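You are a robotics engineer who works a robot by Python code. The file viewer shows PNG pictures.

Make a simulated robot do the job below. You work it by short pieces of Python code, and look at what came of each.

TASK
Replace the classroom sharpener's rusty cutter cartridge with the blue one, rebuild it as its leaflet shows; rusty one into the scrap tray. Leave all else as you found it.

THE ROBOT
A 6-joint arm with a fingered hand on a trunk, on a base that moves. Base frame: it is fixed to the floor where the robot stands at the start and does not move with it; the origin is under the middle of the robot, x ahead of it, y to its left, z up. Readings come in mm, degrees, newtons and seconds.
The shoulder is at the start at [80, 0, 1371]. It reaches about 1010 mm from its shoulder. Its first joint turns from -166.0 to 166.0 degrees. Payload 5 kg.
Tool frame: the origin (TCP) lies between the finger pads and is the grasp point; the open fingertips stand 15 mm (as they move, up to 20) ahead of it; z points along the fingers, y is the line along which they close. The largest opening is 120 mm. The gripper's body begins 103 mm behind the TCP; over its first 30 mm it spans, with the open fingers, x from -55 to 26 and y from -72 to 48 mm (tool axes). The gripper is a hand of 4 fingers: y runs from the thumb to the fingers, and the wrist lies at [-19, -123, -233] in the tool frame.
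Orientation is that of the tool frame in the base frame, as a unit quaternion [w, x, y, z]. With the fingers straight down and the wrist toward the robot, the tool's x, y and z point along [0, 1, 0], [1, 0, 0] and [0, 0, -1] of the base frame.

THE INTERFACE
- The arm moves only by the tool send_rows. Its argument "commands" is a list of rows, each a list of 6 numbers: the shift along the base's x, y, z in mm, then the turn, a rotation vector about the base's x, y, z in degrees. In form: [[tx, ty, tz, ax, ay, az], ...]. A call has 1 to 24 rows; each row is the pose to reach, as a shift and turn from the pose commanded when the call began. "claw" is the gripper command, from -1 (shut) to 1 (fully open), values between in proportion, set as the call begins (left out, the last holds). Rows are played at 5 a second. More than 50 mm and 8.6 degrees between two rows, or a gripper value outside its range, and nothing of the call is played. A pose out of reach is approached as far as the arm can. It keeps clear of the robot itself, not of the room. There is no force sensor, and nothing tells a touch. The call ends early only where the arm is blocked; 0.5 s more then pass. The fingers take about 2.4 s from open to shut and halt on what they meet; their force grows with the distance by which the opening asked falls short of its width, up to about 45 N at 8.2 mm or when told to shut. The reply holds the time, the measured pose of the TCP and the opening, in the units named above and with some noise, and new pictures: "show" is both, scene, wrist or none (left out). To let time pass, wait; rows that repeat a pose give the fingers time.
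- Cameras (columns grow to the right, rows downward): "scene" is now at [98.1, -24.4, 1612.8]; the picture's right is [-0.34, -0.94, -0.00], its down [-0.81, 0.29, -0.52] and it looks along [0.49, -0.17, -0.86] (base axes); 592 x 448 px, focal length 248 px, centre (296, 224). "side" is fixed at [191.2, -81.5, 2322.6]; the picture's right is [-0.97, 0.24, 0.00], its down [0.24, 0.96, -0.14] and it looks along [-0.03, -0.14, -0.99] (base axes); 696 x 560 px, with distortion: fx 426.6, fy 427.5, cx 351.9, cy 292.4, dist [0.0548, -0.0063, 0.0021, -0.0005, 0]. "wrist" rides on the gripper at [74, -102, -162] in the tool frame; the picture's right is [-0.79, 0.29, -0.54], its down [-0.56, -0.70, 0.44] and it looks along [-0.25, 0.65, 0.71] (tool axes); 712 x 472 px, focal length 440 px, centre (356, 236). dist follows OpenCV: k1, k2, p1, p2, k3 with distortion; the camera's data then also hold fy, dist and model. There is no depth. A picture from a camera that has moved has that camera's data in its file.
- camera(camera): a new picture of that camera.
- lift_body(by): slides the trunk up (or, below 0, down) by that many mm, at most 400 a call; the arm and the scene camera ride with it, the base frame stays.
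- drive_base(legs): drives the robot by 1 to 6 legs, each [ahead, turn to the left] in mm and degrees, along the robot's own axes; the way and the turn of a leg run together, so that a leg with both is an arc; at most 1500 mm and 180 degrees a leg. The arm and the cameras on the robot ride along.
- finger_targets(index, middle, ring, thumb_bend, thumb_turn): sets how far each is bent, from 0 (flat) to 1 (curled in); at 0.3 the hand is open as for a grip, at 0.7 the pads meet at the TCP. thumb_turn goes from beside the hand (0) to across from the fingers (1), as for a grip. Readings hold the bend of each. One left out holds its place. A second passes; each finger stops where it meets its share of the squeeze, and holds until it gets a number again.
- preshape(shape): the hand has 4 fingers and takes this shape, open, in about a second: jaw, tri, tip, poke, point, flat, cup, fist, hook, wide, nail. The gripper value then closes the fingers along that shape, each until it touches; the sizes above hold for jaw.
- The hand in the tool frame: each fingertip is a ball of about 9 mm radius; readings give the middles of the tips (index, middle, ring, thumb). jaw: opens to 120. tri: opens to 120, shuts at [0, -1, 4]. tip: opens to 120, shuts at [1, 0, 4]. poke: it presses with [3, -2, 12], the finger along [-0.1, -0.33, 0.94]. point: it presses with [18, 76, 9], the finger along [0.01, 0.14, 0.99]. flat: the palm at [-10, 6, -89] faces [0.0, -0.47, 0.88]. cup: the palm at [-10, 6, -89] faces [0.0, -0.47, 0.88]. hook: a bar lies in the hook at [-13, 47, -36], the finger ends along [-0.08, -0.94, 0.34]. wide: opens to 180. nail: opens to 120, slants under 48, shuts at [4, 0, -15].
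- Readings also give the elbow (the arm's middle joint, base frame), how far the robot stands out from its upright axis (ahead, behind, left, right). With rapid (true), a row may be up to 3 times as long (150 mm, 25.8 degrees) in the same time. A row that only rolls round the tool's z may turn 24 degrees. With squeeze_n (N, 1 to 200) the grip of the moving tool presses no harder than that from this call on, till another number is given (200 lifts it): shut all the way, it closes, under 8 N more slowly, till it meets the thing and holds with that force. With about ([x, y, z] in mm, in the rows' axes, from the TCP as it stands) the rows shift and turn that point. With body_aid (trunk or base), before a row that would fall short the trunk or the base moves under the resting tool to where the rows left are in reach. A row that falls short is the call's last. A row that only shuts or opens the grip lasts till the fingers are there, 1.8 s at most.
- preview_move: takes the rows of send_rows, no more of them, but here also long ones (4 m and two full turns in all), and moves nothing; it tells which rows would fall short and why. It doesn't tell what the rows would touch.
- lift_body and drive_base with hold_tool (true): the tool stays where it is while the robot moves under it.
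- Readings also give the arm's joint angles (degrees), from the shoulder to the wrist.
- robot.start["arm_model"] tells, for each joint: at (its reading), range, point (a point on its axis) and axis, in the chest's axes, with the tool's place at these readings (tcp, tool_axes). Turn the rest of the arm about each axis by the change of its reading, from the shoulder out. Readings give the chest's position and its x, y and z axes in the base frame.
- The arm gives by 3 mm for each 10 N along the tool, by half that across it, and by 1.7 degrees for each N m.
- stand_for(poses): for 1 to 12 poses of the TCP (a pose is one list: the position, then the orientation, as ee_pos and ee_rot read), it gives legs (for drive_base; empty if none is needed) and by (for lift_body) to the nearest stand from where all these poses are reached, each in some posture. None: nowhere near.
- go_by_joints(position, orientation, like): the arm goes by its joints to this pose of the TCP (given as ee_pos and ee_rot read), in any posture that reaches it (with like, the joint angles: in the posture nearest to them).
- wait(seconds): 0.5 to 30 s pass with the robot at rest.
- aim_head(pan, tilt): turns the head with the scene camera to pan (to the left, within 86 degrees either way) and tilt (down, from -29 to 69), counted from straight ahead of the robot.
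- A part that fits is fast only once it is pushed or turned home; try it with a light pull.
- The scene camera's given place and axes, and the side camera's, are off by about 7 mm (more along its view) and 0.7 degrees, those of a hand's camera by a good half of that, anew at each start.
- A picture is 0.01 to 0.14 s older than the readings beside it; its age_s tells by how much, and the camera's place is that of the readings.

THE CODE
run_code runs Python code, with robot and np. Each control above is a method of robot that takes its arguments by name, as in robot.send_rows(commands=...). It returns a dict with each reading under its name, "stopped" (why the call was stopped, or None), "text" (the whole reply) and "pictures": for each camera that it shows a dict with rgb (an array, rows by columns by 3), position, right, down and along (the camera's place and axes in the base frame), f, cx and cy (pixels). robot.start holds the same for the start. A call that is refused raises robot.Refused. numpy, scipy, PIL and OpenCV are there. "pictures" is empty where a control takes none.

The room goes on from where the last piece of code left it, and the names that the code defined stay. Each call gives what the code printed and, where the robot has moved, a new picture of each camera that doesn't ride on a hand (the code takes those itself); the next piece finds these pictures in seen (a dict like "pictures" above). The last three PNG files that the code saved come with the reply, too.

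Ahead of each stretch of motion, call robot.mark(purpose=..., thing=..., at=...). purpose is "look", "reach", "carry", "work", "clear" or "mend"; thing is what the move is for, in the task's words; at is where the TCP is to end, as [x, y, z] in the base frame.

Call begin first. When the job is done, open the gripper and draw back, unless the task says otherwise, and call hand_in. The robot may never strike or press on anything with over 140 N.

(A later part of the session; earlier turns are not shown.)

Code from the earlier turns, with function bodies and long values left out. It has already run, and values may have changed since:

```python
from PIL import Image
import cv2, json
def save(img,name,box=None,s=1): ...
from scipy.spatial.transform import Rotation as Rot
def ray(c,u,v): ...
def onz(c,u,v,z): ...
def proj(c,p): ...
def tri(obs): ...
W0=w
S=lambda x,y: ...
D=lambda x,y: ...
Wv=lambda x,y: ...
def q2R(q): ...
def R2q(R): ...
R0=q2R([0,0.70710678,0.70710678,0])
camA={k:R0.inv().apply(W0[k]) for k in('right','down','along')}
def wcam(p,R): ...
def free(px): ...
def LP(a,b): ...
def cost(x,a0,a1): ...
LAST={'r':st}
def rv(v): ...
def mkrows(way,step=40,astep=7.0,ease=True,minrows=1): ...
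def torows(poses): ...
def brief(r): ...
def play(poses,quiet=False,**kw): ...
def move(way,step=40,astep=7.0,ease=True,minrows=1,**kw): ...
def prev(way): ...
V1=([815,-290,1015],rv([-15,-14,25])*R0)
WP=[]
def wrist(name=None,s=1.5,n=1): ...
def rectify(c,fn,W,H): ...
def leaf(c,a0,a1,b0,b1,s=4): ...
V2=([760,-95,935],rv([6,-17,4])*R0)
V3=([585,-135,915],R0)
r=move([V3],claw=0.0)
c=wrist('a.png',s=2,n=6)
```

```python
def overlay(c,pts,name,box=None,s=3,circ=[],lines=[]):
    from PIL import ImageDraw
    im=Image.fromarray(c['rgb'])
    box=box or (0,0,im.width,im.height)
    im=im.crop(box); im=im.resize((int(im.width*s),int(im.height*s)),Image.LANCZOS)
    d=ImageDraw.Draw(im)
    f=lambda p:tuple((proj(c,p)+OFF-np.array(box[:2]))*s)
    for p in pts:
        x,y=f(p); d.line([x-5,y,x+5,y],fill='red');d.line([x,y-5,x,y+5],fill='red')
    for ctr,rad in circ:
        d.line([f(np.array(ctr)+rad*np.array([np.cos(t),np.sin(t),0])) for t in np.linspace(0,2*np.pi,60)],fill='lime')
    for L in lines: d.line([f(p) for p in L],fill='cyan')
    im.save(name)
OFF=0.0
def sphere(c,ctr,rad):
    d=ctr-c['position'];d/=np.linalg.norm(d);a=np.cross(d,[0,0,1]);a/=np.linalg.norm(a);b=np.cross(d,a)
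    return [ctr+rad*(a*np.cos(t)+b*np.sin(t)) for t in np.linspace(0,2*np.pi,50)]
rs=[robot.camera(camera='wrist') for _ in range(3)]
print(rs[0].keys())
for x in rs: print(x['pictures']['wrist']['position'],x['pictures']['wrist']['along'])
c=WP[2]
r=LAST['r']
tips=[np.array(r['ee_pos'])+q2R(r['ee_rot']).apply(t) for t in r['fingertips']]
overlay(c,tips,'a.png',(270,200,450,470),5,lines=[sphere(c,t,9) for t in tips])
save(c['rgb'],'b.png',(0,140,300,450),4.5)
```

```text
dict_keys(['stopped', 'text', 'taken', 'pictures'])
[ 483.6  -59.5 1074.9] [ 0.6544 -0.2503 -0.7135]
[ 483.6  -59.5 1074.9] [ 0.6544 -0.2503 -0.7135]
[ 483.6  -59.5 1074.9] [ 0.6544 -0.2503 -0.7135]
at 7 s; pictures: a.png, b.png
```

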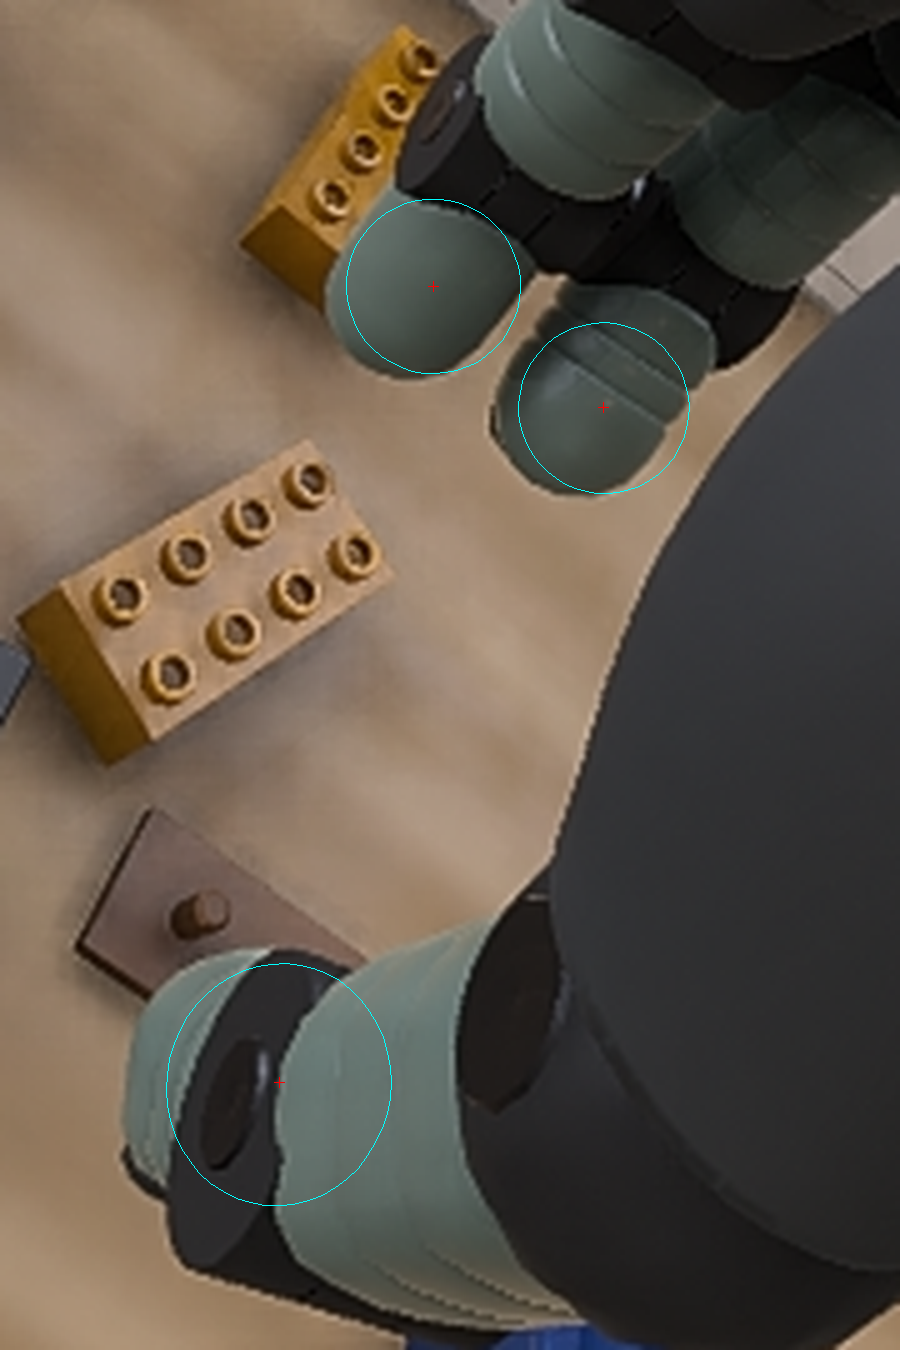

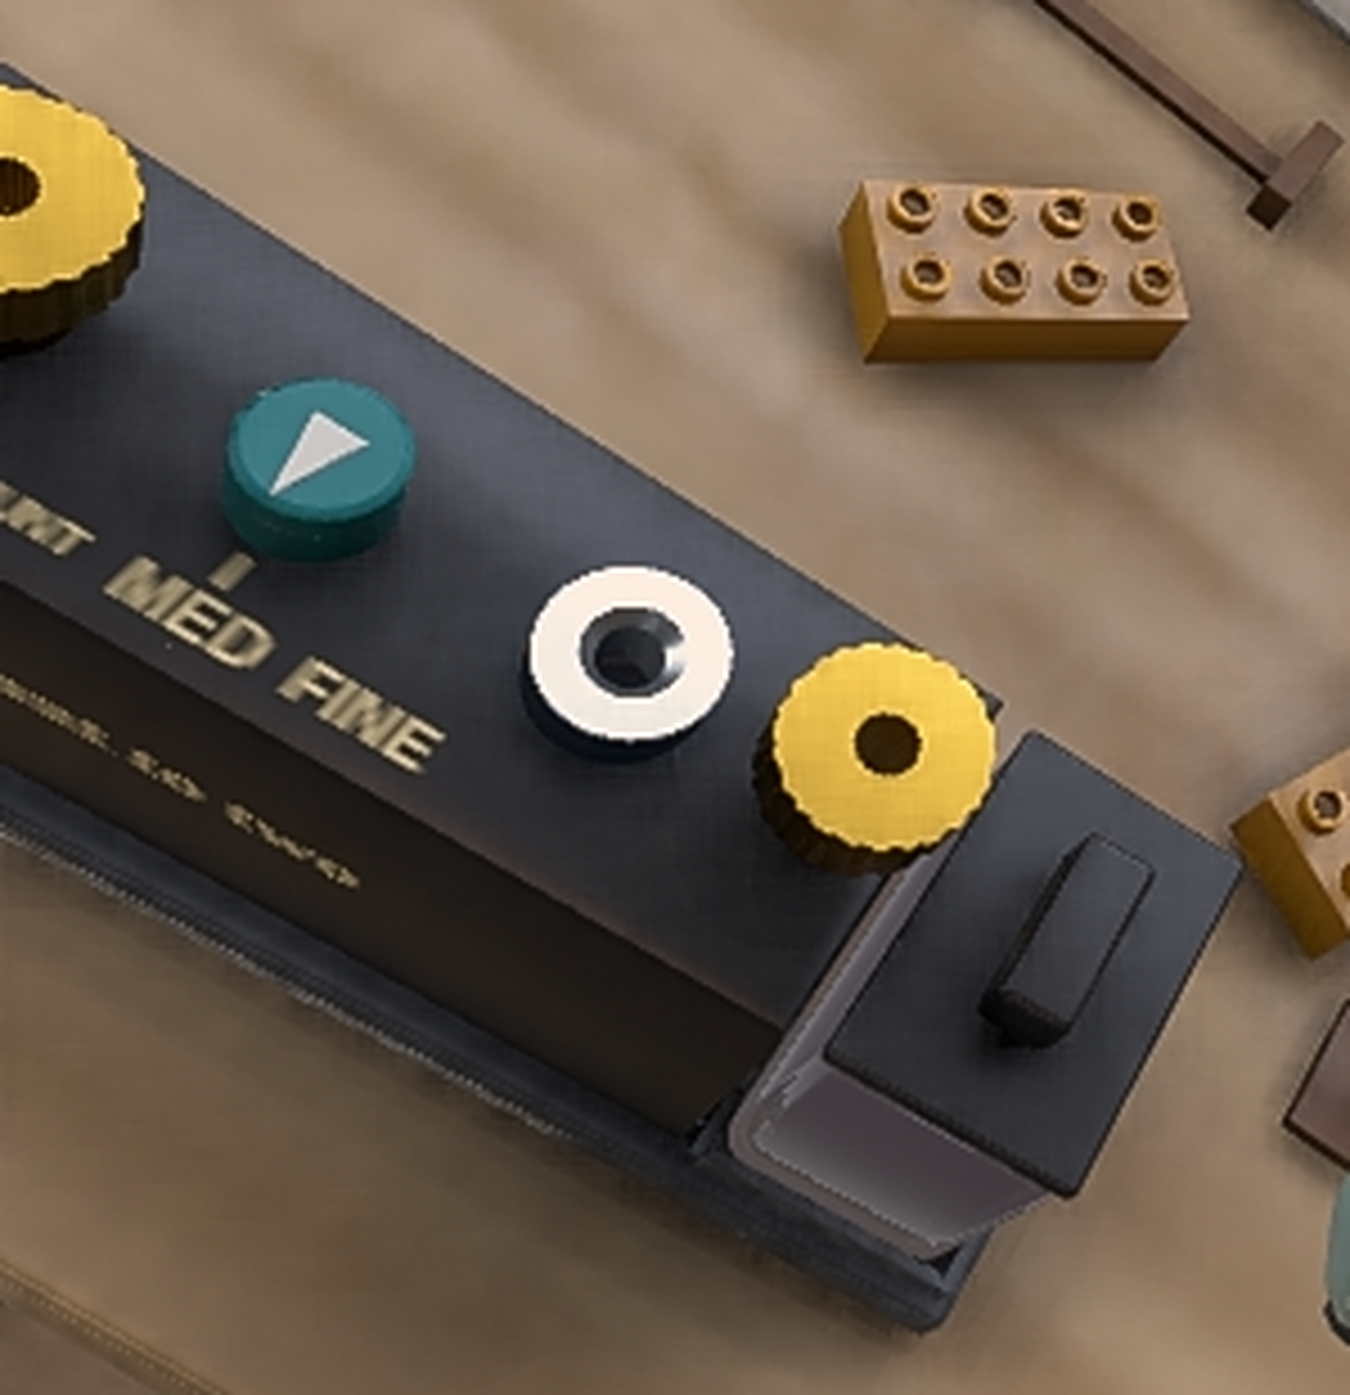

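```python
from scipy.optimize import least_squares
def handmask(c,extra=None):
    m=np.ones((472,712),np.uint8)*255
    pl=np.array([(325,265),(385,175),(460,125),(490,105),(560,105),(712,160),(712,472),(285,472),(285,375),(370,365),(380,310),(335,295)])
    cv2.fillPoly(m,[pl],0); return m
views=[W0,WP[0],WP[1],WP[2]]
s=2.0
a0,a1,b0,b1=-0.05,1.05,-0.05,1.05
Wd=int((a1-a0)*417*s);Hd=int((b1-b0)*303*s)
LPf=lambda u,v:LP(a0+(a1-a0)*u/Wd,b1-(b1-b0)*v/Hd)
rect=[];msk=[]
for c in views:
    rect.append(cv2.cvtColor(rectify(c,LPf,Wd,Hd),cv2.COLOR_RGB2GRAY))
    cm=dict(c);m=handmask(c);m[:3]=0;m[-3:]=0;m[:,:3]=0;m[:,-3:]=0;cm['rgb']=m
    msk.append(rectify(cm,LPf,Wd,Hd)>200)
rect=[cv2.GaussianBlur(x,(0,0),1.5) for x in rect]
ref=3
tracks=[]
hw=26
for v in range(60,Hd-60,40):
  for u in range(70,Wd-70,40):
    ok=[i for i in range(4) if msk[i][v-hw-14:v+hw+14,u-hw-14:u+hw+14].all()]
    if len(ok)<2: continue
    i0=ok[-1]
    T=rect[i0][v-hw:v+hw+1,u-hw:u+hw+1]
    gx,gy=np.gradient(T.astype(float));ev=np.linalg.eigvalsh([[np.mean(gx*gx),np.mean(gx*gy)],[np.mean(gx*gy),np.mean(gy*gy)]])
    if ev[0]<4: continue
    tr={i0:proj(views[i0],LPf(u,v))}
    for i in ok[:-1]:
        Sx=rect[i][v-hw-14:v+hw+15,u-hw-14:u+hw+15]
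        M=cv2.matchTemplate(Sx,T,cv2.TM_CCOEFF_NORMED);_,mx,_,(x,y)=cv2.minMaxLoc(M)
        if mx<0.88 or x in(0,28) or y in (0,28): continue
        dx=0.5*(M[y,x-1]-M[y,x+1])/(M[y,x-1]-2*M[y,x]+M[y,x+1]);dy=0.5*(M[y-1,x]-M[y+1,x])/(M[y-1,x]-2*M[y,x]+M[y+1,x])
        tr[i]=proj(views[i],LPf(u+x+dx-14,v+y+dy-14))
    if len(tr)>=2: tracks.append(tr)
print(len(tracks),[sum(i in t for t in tracks) for i in range(4)])
save(W0['rgb'],'a.png',(0,0,360,300),4)
save(WP[1]['rgb'],'b.png',(0,230,360,472),4)
save(WP[2]['rgb'],'c.png',(0,0,380,260),4)
```

```text
81 [17, 74, 33, 53]
at 7 s; pictures: a.png, b.png, c.png
```

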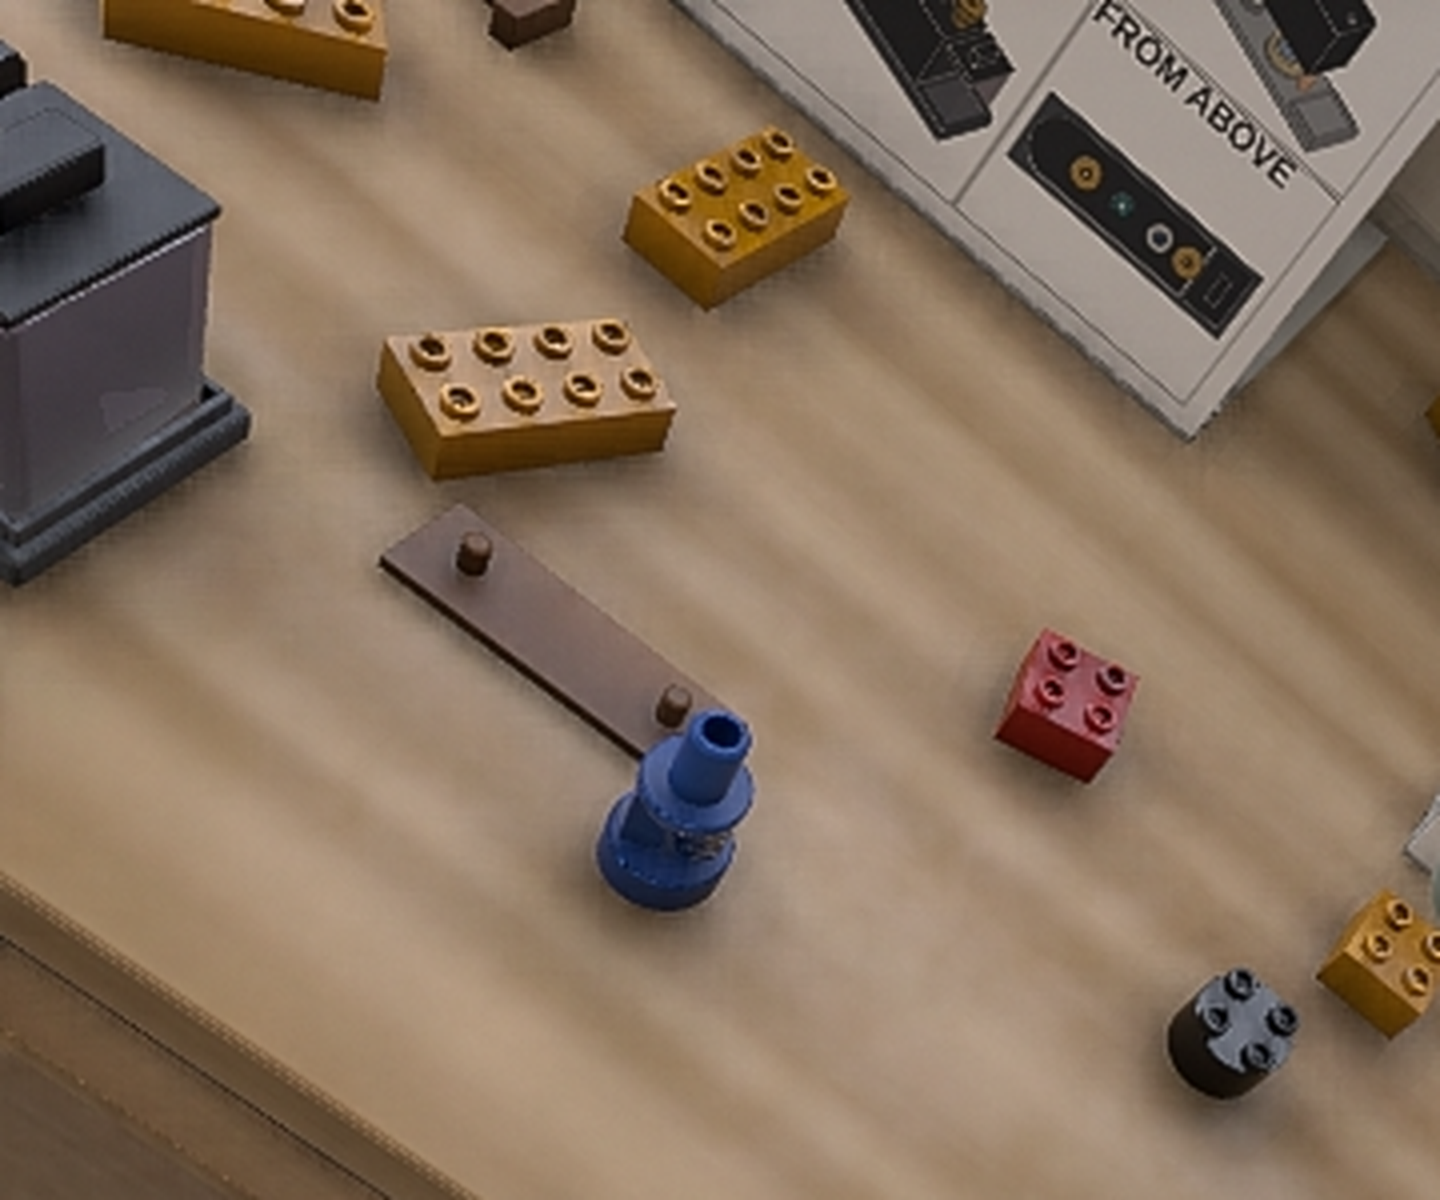

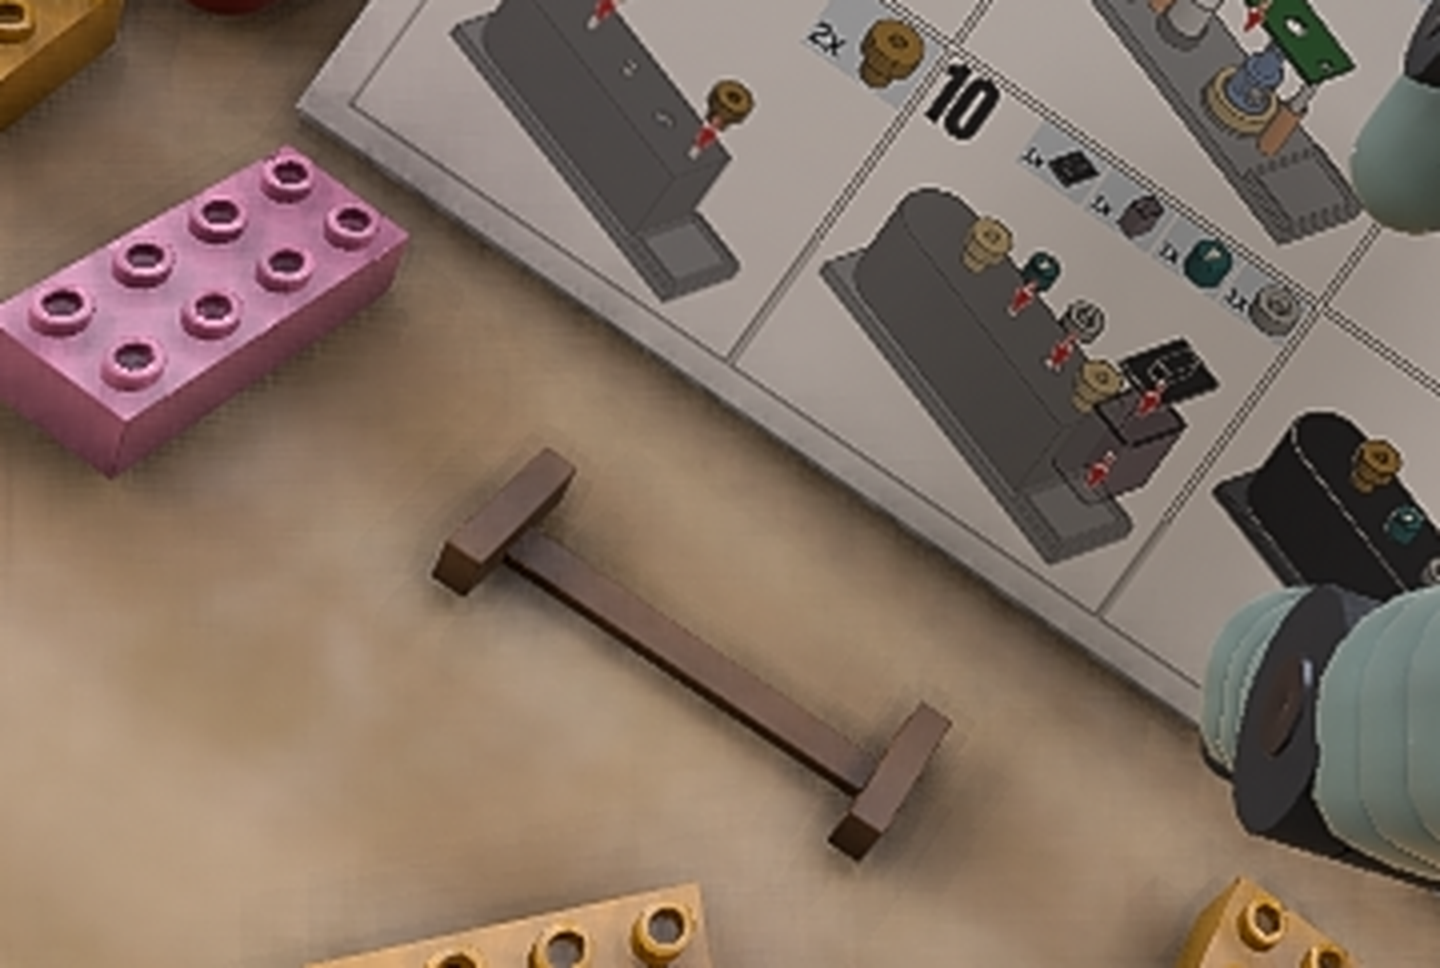

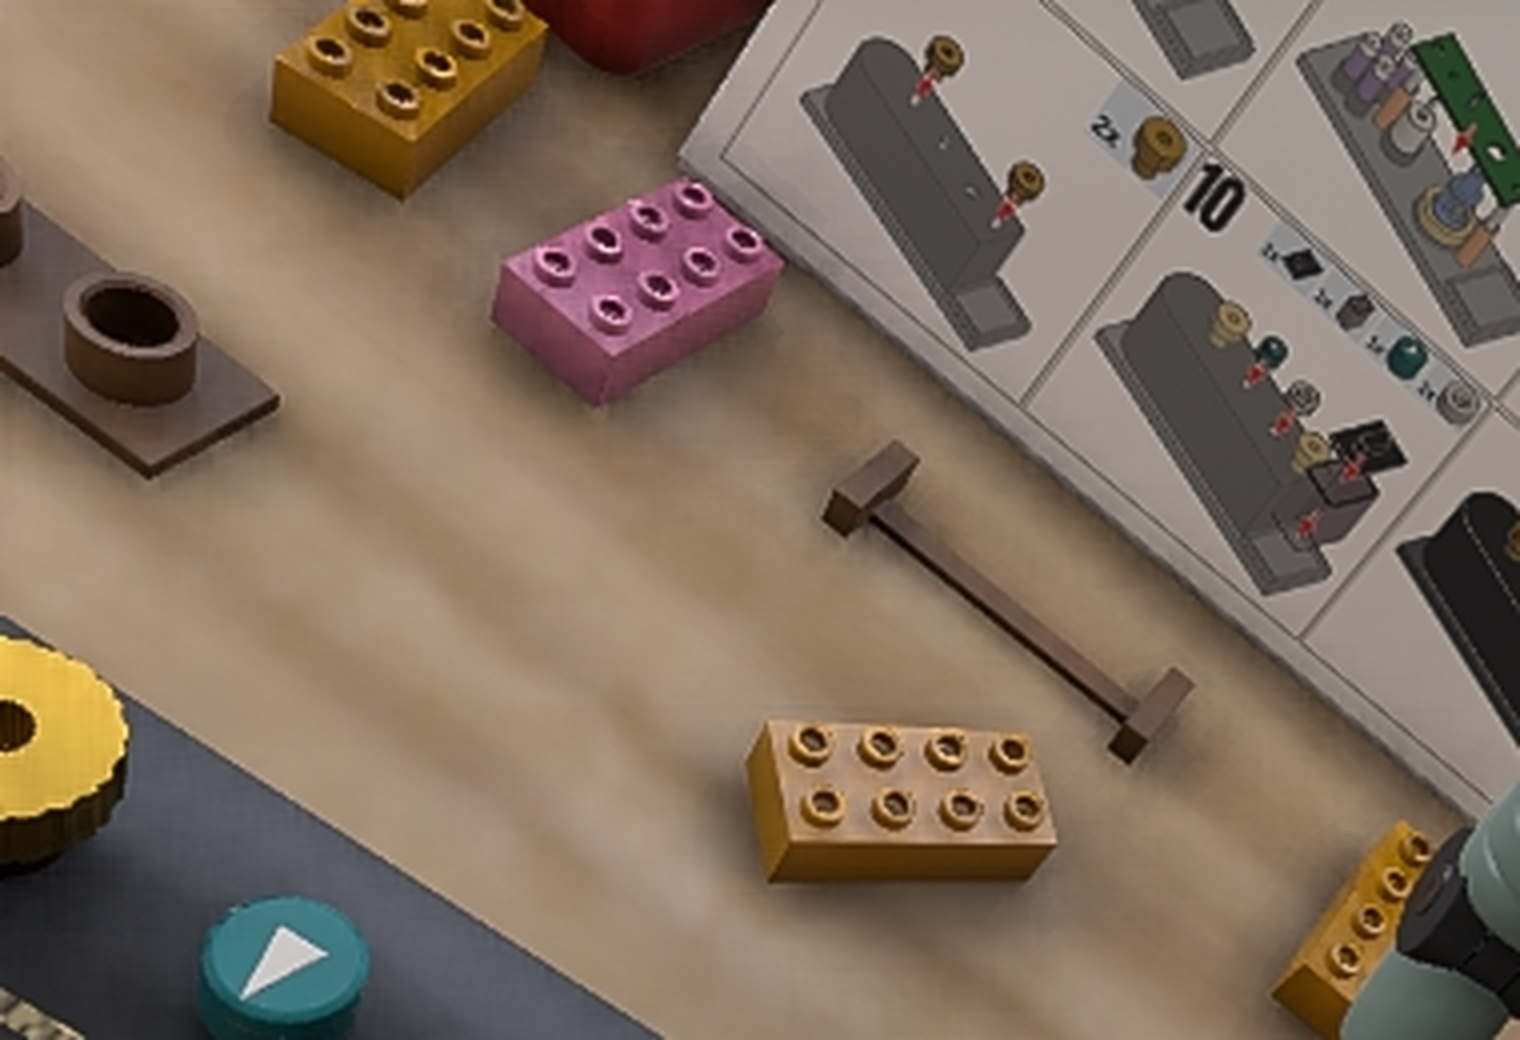

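```python
def px(box,s,L): return [np.array([box[0]+x/s,box[1]+y/s]) for x,y in L]
TR_=[{i:np.array(p)+0.5 for i,p in t.items()} for t in tracks]
NAMES={}
def addtr(name,d):
    n=len(list(d.values())[0])
    for k in range(n):
        NAMES[f'{name}{k}']=len(TR_); TR_.append({i:L[k] for i,L in d.items()})
addtr('pink',{2:px((0,230),4,[(62,305),(143,259),(217,215),(288,174),(133,358),(213,310),(286,264),(352,222)]),3:px((0,0),4,[(555,262),(603,239),(649,217),(694,195),(612,311),(658,286),(701,262),(743,239)])})
addtr('rest',{2:px((0,230),4,[(549,447),(576,470),(446,542),(476,566),(922,702),(952,724),(846,811),(877,833),(433,574),(462,597),(828,839),(858,861)]),3:px((0,0),4,[(897,440),(920,460),(833,490),(857,510),(1172,668),(1195,686),(1122,722),(1146,740),(822,517),(844,536),(1108,746),(1130,765)])})
addtr('orA',{0:px((0,0),4,[(431,348),(495,343),(554,339),(611,333),(460,398),(524,391),(583,385),(640,380)]),3:px((270,200),5,[(123,596),(188,556),(250,518),(310,481),(171,676),(236,633),(297,592),(355,552)])})
addtr('pin',{0:px((0,0),4,[(476,546),(380,557),(461,504)]),3:px((270,200),5,[(207,910),(82,945),(153,808)])})
addtr('lid',{0:px((0,0),4,[(220,208),(47,82),(5,320)]),3:px((0,140),4.5,[(1243,858),(1032,730),(1075,1192)])})
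addtr('orB',{2:px((0,230),4,[(665,927),(562,948)]),3:px((0,0),4,[(1011,749),(946,746)])})
addtr('orC',{0:px((0,0),4,[(676,191),(712,174),(747,157),(780,142)]),3:px((0,0),4,[(1348,958),(1372,919),(1396,883),(1418,849)])})
TR_[NAMES['orC3']][2]=px((0,230),4,[(1265,919)])[0]
def corr(c,x,e=None):
    A=np.array([c['right'],c['down'],c['along']]).T
    U,_,Vt=np.linalg.svd(A);A=U@Vt
    A2=A@rv(x[3:6]).as_matrix(); p=c['position']+A@x[:3]
    if e is not None:
        A2=rv(e[3:6]).as_matrix()@A2; p=p+e[:3]
    d=dict(c);d.update(position=p,right=A2[:,0],down=A2[:,1],along=A2[:,2]);return d
TIPOBS=[(3,tips[0],px((270,200),5,[(412,293)])[0]),(3,tips[1],px((270,200),5,[(578,408)])[0])]
def triq(cs,t):
    A=np.zeros((3,3));b=np.zeros(3)
    for i,(u,v) in t.items():
        o,d=ray(cs[i],u,v);M=np.eye(3)-np.outer(d,d);A+=M;b+=M@o
    return np.linalg.solve(A,b)
def BA(sp=0.3,sr=0.05,tipw=0.5):
    nv=len(views)
    def f(x):
        cs=[corr(views[i],x[:6],x[6+6*i:12+6*i]) for i in range(nv)]
        R=[]
        for t in TR_:
            p=triq(cs,t)
            for i,q in t.items(): 
                e=(proj(cs[i],p)-q)/0.4; R+=list(e/np.sqrt(np.sqrt(1+e@e/4)))
        for i,p,q in TIPOBS: R+=list((proj(cs[i],p)-q)*tipw)
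        R+=list(x[:3]/3)+list(x[3:6]/0.3)
        for i in range(nv): R+=list(x[6+6*i:9+6*i]/sp)+list(x[9+6*i:12+6*i]/sr)
        return np.array(R)
    o=least_squares(f,np.zeros(6+6*nv),max_nfev=15)
    cov=np.linalg.inv(o.jac.T@o.jac)
    print('cost',o.cost,len(o.fun),'mount',o.x[:6].round(2),'sd',np.sqrt(np.diag(cov))[:6].round(2));print(o.x[6:].reshape(-1,6).round(2))
    return o.x
x=BA(tipw=0.0);x=BA(sp=0.03,sr=0.005,tipw=0.0);x=BA()
XM=x[:6]; CS=[corr(views[i],x[:6],x[6+6*i:12+6*i]) for i in range(len(views))]
for n,k in NAMES.items(): print(n,triq(CS,TR_[k]).round(1),end='; ')
for i,p,q in TIPOBS: print(proj(CS[i],p)-q)
```

```text
cost 11.008176103343814 550 mount [ 0.34 -1.07  0.18  0.    0.34  0.05] sd [1.44 1.26 1.85 0.13 0.13 0.1 ]
[[ 0.08 -0.08 -0.06 -0.    0.02 -0.03]
 [-0.02  0.06 -0.03  0.02  0.01  0.  ]
 [ 0.09 -0.09 -0.02 -0.03 -0.01  0.  ]
 [-0.15  0.11  0.1   0.01 -0.02  0.01]]
cost 13.374375588184547 550 mount [ 1.27 -1.65 -0.2   0.14  0.38  0.01] sd [0.63 0.63 0.83 0.08 0.1  0.04]
[[ 0.   -0.   -0.   -0.   -0.   -0.  ]
 [-0.    0.   -0.    0.    0.    0.  ]
 [ 0.   -0.    0.   -0.   -0.   -0.  ]
 [-0.    0.01 -0.    0.    0.    0.  ]]
cost 11.42684710944585 550 mount [ 0.91 -0.61 -0.36 -0.01  0.35  0.03] sd [0.8  0.88 1.69 0.13 0.13 0.1 ]
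[[ 0.08 -0.1  -0.05 -0.01  0.02 -0.03]
 [-0.07  0.07 -0.08  0.01  0.02  0.01]
 [ 0.12 -0.08  0.04 -0.03 -0.02  0.01]
 [-0.16  0.08  0.09  0.   -0.02  0.  ]]
pink0 [810.9  86.1 741.9]; pink1 [826.   83.5 742.6]; pink2 [841.4  81.2 743.2]; pink3 [856.7  78.6 744.2]; pink4 [808.5  70.  742.3]; pink5 [823.8  67.5 742.9]; pink6 [840.   65.6 742.5]; pink7 [854.7  63.1 743.8]; rest0 [841.1   5.7 731.6]; rest1 [838.6  -1.8 732.9]; rest2 [813.7   8.9 730.6]; rest3 [811.7   1.4 731.8]; rest4 [832.5 -85.9 731.2]; rest5 [830.6 -93.4 732.6]; rest6 [804.3 -82.3 732.3]; rest7 [802.8 -89.7 733.5]; rest8 [812.4   8.2 721.4]; rest9 [810.9   1.1 722. ]; rest10 [803.7 -83.1 722.1]; rest11 [803.  -90.5 721.6]; orA0 [ 670.1 -155.8  741.4]; orA1 [ 684.1 -164.   741.1]; orA2 [ 697.8 -172.   740.9]; orA3 [ 711.5 -180.   741.5]; orA4 [ 661.6 -169.6  741.6]; orA5 [ 675.7 -177.8  741.7]; orA6 [ 689.5 -185.8  741.6]; orA7 [ 703.8 -193.9  741.1]; pin0 [ 633.  -195.4  731.5]; pin1 [ 620.5 -179.9  722.6]; pin2 [ 648.1 -182.4  722.5]; lid0 [ 624.5 -131.4  794.6]; lid1 [625.  -93.1 795.1]; lid2 [ 568.9 -130.1  795.9]; orB0 [765.4 -63.  743.7]; orB1 [756.  -50.4 742.3]; orC0 [ 772.2 -161.4  743.1]; orC1 [ 788.7 -163.4  742.5]; orC2 [ 804.6 -165.6  742.6]; orC3 [ 820.8 -167.6  741.9]; [-0.09103321 -0.16559395]
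[0.69268605 1.03807122]
at 7 s; pictures: none, as the robot has not moved
```

```python
x=BA(sp=0.1,sr=0.02); XM=x[:6]
CS=[corr(v,XM) for v in views]
def cc(c): return corr(c,XM)
c=CS[3]
B=lambda X,Y:(0+X/4.5,140+Y/4.5)
for z in (810,815,820,825):
    print(z,'nutR',onz(c,*B(887,745),z).round(1),'dia',np.linalg.norm(onz(c,*B(773,750),z)-onz(c,*B(997,742),z)).round(1),'nutL',onz(c,*B(8,186),z).round(1), 'sep',np.linalg.norm(onz(c,*B(887,745),z)-onz(c,*B(8,186),z)).round(1))
print(tri([(c,*B(887,745)),S(569,657),D(704,339)]),tri([(c,*B(8,186)),S(408,698),D(729,481)]))
for z in (795,800): print('housing',onz(c,*B(782,1025),z).round(1),onz(c,*B(1000,702),z).round(1),onz(c,*B(0,62),z).round(1),onz(c,*B(0,582),z).round(1))
print(tri([(c,*B(1000,702)),(CS[0],24/4,60/4)]))
print('socket',[onz(c,131/4,308/4,z).round(1) for z in (730,735,740)],onz(c,150/4,470/4,723),onz(c,279/4,397/4,723))
print('blue top',[onz(CS[0],720/4,731/4,z).round(1) for z in (770,775,780,785)],'bottom',onz(CS[0],663/4,858/4,720))
```

```text
cost 14.1732664172378 550 mount [ 0.76 -0.99 -0.18  0.08  0.41  0.  ] sd [0.66 0.68 1.07 0.11 0.1  0.06]
[[ 0.01 -0.03 -0.01 -0.01  0.01 -0.01]
 [-0.02  0.03 -0.02  0.01  0.01  0.01]
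 [ 0.03 -0.03  0.02 -0.01 -0.01 -0.  ]
 [-0.03  0.02  0.01  0.01 -0.    0.  ]]
810 nutR [605.5 -75.2 810. ] dia 30.2 nutL [610.4  50.2 810. ] sep 125.5
815 nutR [603.2 -74.9 815. ] dia 29.6 nutL [608.   48.1 815. ] sep 123.2
820 nutR [601.  -74.7 820. ] dia 29.1 nutL [605.6  46.1 820. ] sep 120.8
825 nutR [598.7 -74.4 825. ] dia 28.5 nutL [603.3  44.  825. ] sep 118.5
(array([601.9, -75.7, 819. ]), [1.1, 0.7, 1.5]) (array([602.4,  43.6, 826.9]), [0.4, 2.2, 1.9])
housing [571.4 -84.4 795. ] [627.3 -86.8 795. ] [631.9  69.2 795. ] [573.7  21.7 795. ]
housing [569.8 -84.  800. ] [624.8 -86.3 800. ] [629.3  67.  800. ] [572.1  20.2 800. ]
(array([626.8, -86.6, 795.7]), [0.1, 0.1])
socket [array([741., 133., 730.]), array([737.3, 130.2, 735. ]), array([733.6, 127.4, 740. ])] [714.80188179 108.3064485  723.        ] [748.34635591 105.65214189 723.        ]
blue top [array([ 601.1, -273.3,  770. ]), array([ 597.5, -274.1,  775. ]), array([ 593.9, -274.8,  780. ]), array([ 590.3, -275.5,  785. ])] bottom [ 594.20538243 -276.10325632  720.        ]
at 7 s; pictures: none, as the robot has not moved
```

```python
RS=rv([0,0,-2.3])*R0
r=move([([598,-82,875],RS),([600,-76,858],RS)],claw=-0.05)
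print(r['fingertips'])
c=wrist('a.png',s=2,n=3)
save(c['rgb'],'b.png',(100,170,420,450),4.5)
```

```text
t 8.3 pos [598.4, -73.8, 857.9] rotvs R0 [-0.2  0.  -2.3] w 56.6 stop None
[[10.6, 37.0, 4.4], [-11.0, 37.4, 5.4], [-32.8, -8.5, -65.5], [-0.3, -39.3, 2.7]]
wrist pic 3 [ 499.3    4.3 1019. ]
at 8 s; pictures: scene, side, a.png, b.png
```

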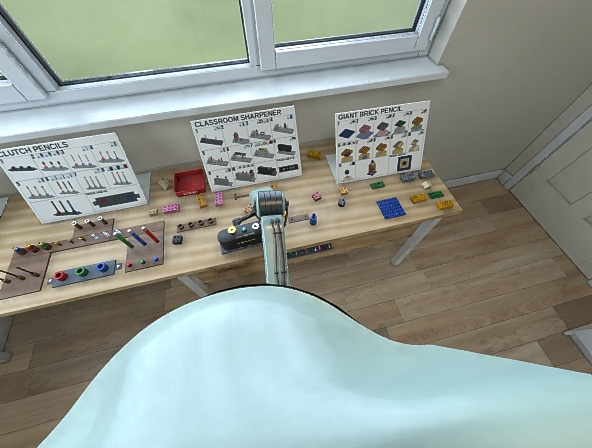

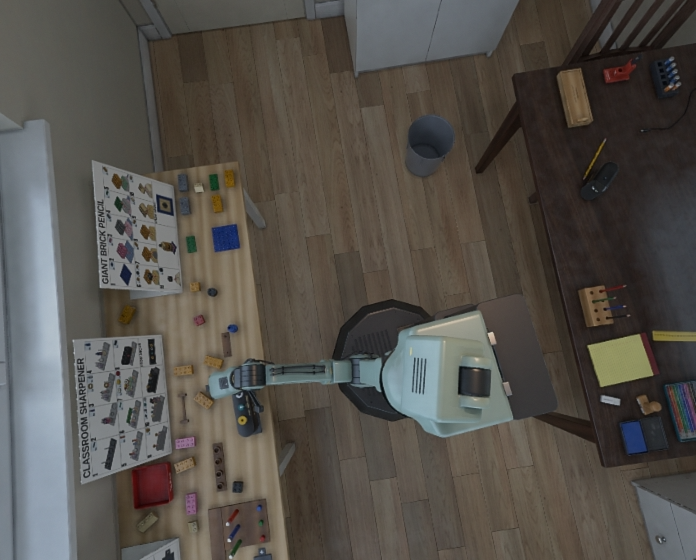

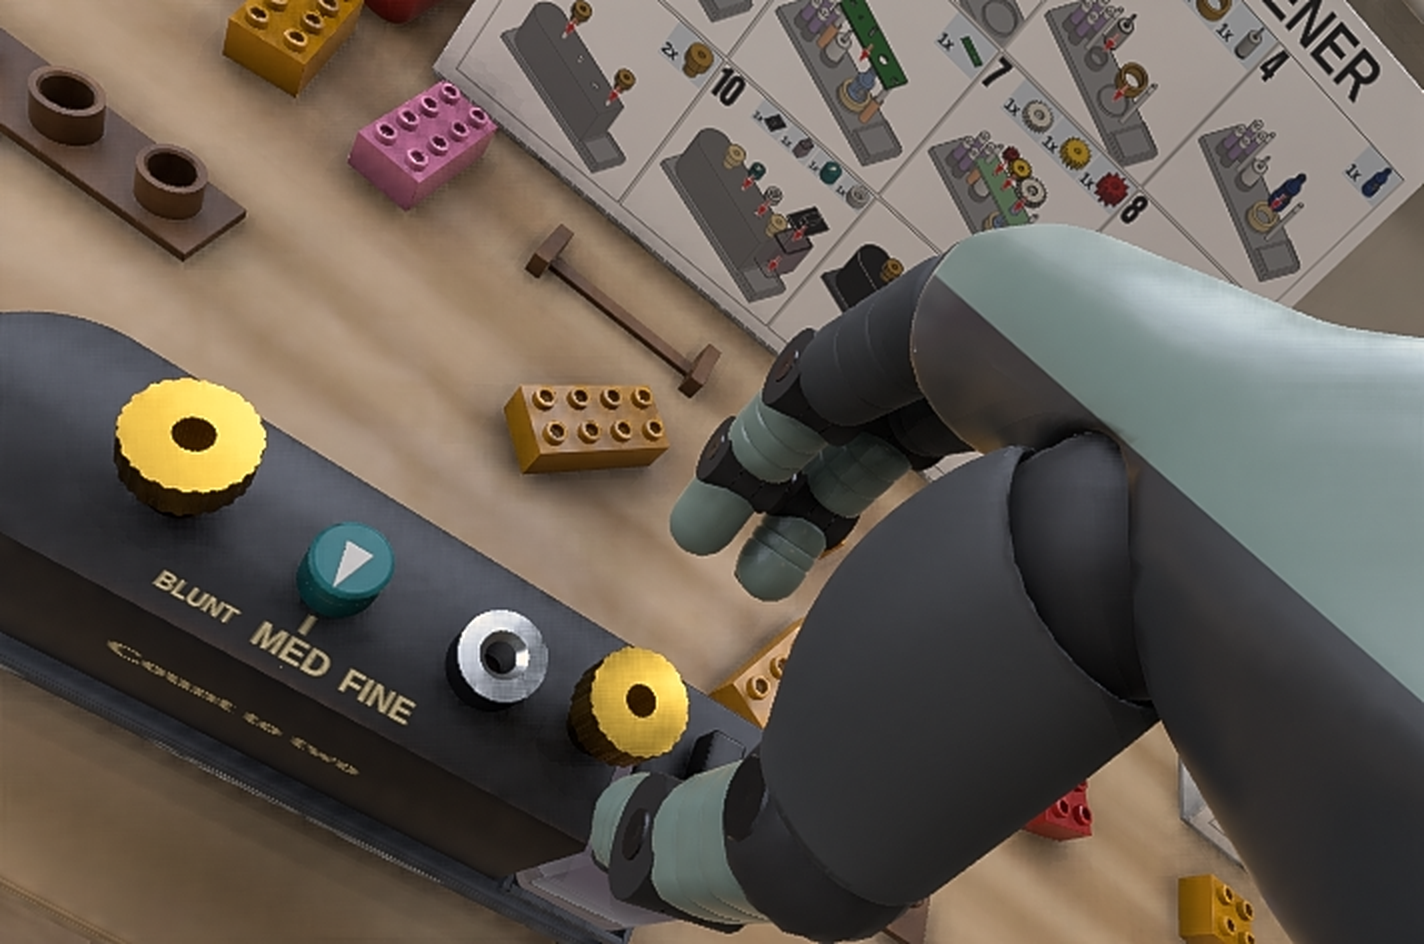

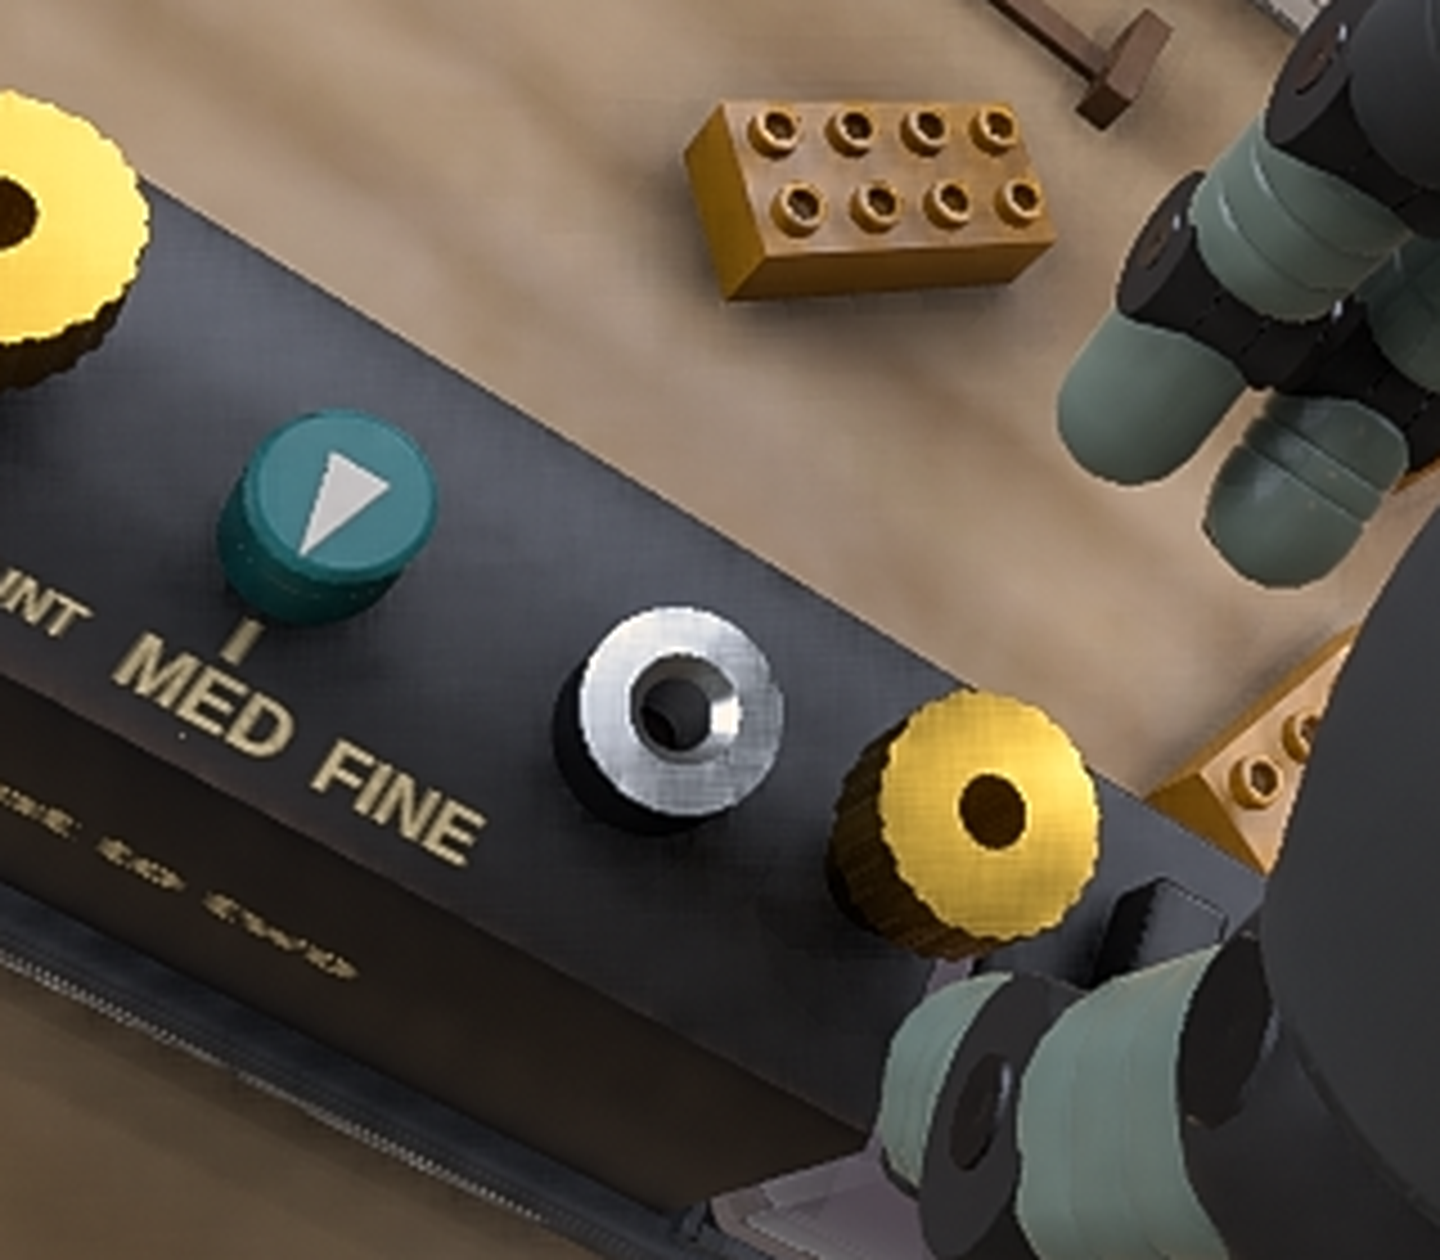

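```python
views.append(WP[3]); CS=[cc(v) for v in views]
B2=lambda X,Y:(100+X/4.5,170+Y/4.5)
F2=lambda X,Y:(X/2,Y/2)
print('nutR',tri([(CS[3],*B(887,745)),(CS[4],*B2(993,811))]))
print('nutL',tri([(CS[3],*B(8,186)),(CS[4],*B2(-12+2,213))]),tri([(CS[3],*B(8,186)),(CS[4],*F2(193.5,434.5))]))
print('white',tri([(CS[3],*B(632,652)),(CS[4],*B2(684,708))]))
print('teal tip',tri([(CS[3],*B(271,497)),(CS[4],*B2(301,558))]))
print('tick',tri([(CS[3],*B(232,570)),(CS[4],*B2(245,640))]))
print('socket',tri([(CS[3],131/4,308/4),(CS[4],*F2(172,169))]))
print('rack corner',tri([(CS[3],279/4,397/4),(CS[4],*F2(246,211))]),tri([(CS[3],150/4,470/4),(CS[4],*F2(184,253))]))
def tcp_from(c):
    A=np.array([c['right'],c['down'],c['along']]).T
    At=np.array([camA['right'],camA['down'],camA['along']]).T
    M=A@np.linalg.inv(At);U,_,Vt=np.linalg.svd(M);R=Rot.from_matrix(U@Vt)
    return c['position']-R.apply(MOUNT),R
MOUNT=np.array([74.3,-102.1,-161.8])
for v in views:
    p,R=tcp_from(v);print(p.round(1),np.degrees((R*R0.inv()).as_rotvec()).round(2))
print(r['text'])
print(robot.preview_move(commands=[[0,0,0,0,0,0]]))
```

```text
nutR (array([595.7, -74. , 830.7]), [0.3, 0.3])
nutL (array([603.3,  44.5, 823.3]), [0.7, 0.7]) (array([604.1,  45.2, 821.5]), [0.8, 0.8])
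white (array([596.9, -41.6, 813.7]), [0.3, 0.3])
teal tip (array([589.9,   1.8, 816.5]), [0.3, 0.3])
tick (array([584.4,   1.8, 804.7]), [0.4, 0.4])
socket (array([731.8, 126.1, 741. ]), [1.0, 1.0])
rack corner (array([747.4, 105. , 724.1]), [0.1, 0.1]) (array([715. , 108.4, 723.2]), [0.3, 0.3])
[ 441.  -400.2  971.4] [-0.  0.  0.]
[ 814.4 -291.1 1016.7] [-14.96 -13.6   25.02]
[761.1 -95.1 933.5] [  6.21 -16.91   3.93]
[ 585.8 -133.3  912.9] [ 0.27 -0.09 -0.15]
[598.  -74.4 857.2] [-0.08  0.06 -2.39]
time_s: 8.3
ee_pos: [598.4, -73.8, 857.9]
ee_rot: [0.001, 0.721, 0.693, -0.001]
gripper_width: 56.6
shape: tri
bend: [0.51, 0.51, 0.95, 0.5, 1.0]
fingertips: [[10.6, 37.0, 4.4], [-11.0, 37.4, 5.4], [-32.8, -8.5, -65.5], [-0.3, -39.3, 2.7]]
joint angles: [12.5, 6.3, 0.0, 110.6, 6.1, -80.4, -9.3]
elbow: [162.8, -16.8, 971.8]
joints allow a turn about the tool's z of: [90.0, -90.0]
trunk travel left (down, up): [-650.0, 190.0]
robot x, y, heading: [2.3, 0.2, -0.1]
stands out: [677.0, 296.0, 338.0, 338.0]
chest position: [0.4, 0.0, 1370.0]
chest axes: [[1.0, -0.0001, 0.0], [0.0001, 1.0, -0.0002], [0.0, 0.0002, 1.0]]
head pan, tilt: [-19.6, 58.8]
{'stopped': None, 'text': 'every row is in reach\nfingertips at the last pose, as now bent (base frame): [[637.0, -66.0, 853.0], [636.0, -88.0, 853.0], [590.0, -108.0, 923.0], [561.0, -74.0, 855.0]]', 'every row is in reach': '', 'fingertips at the last pose, as now bent (base frame)': [[637.0, -66.0, 853.0], [636.0, -88.0, 853.0], [590.0, -108.0, 923.0], [561.0, -74.0, 855.0]], 'pictures': {}}
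at 8 s; pictures: scene, side
```

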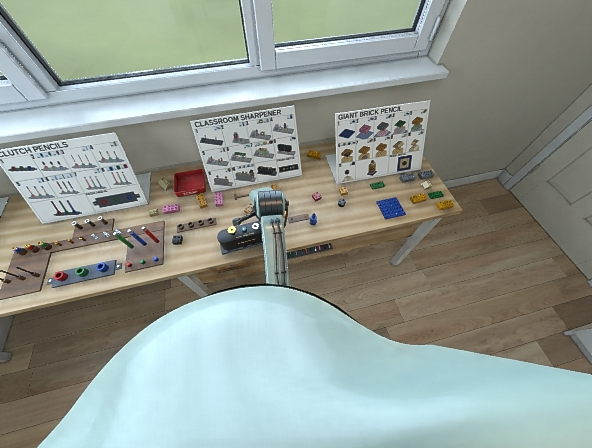

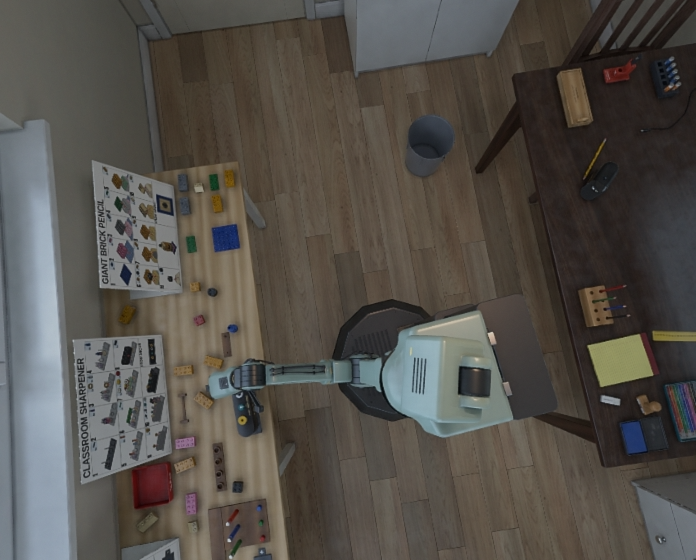

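```python
c=wrist(None,n=1)
p,R=tcp_from(c);print(p.round(2),np.degrees((R*R0.inv()).as_rotvec()).round(2))
import time
for k in range(3):
    rr=robot.camera(camera='wrist');cq=rr['pictures']['wrist'];print(cq['position'],cq['along'],cq['age_s'])
g=lambda c:cv2.cvtColor(c['rgb'],cv2.COLOR_RGB2GRAY).astype(np.float32)
for bx in[(50,180,150,270),(270,310,350,390),(240,180,340,250),(200,0,330,90)]:
    print(cv2.phaseCorrelate(g(WP[3])[bx[1]:bx[3],bx[0]:bx[2]],g(c)[bx[1]:bx[3],bx[0]:bx[2]]))
save(c['rgb'],'b.png',(0,0,380,400),3.5)
```

```text
wrist pic 4 [ 499.3    4.3 1019. ]
[598.03 -74.42 857.2 ] [-0.08  0.06 -2.39]
[ 499.3    4.3 1019. ] [ 0.642  -0.28   -0.7137] 0.025
[ 499.3    4.3 1019. ] [ 0.642  -0.28   -0.7137] 0.025
[ 499.3    4.3 1019. ] [ 0.642  -0.28   -0.7137] 0.025
((0.0018644715483588925, 0.013013433669982533), 0.9978328910403782)
((0.007175960532450176, 0.0017880642430085913), 1.0003558057174087)
((0.0021975769121738153, 0.007546162361997233), 0.9999921862284342)
((0.5276548035383541, -0.011552558001866942), 0.9985336767008275)
at 8 s; pictures: b.png
```

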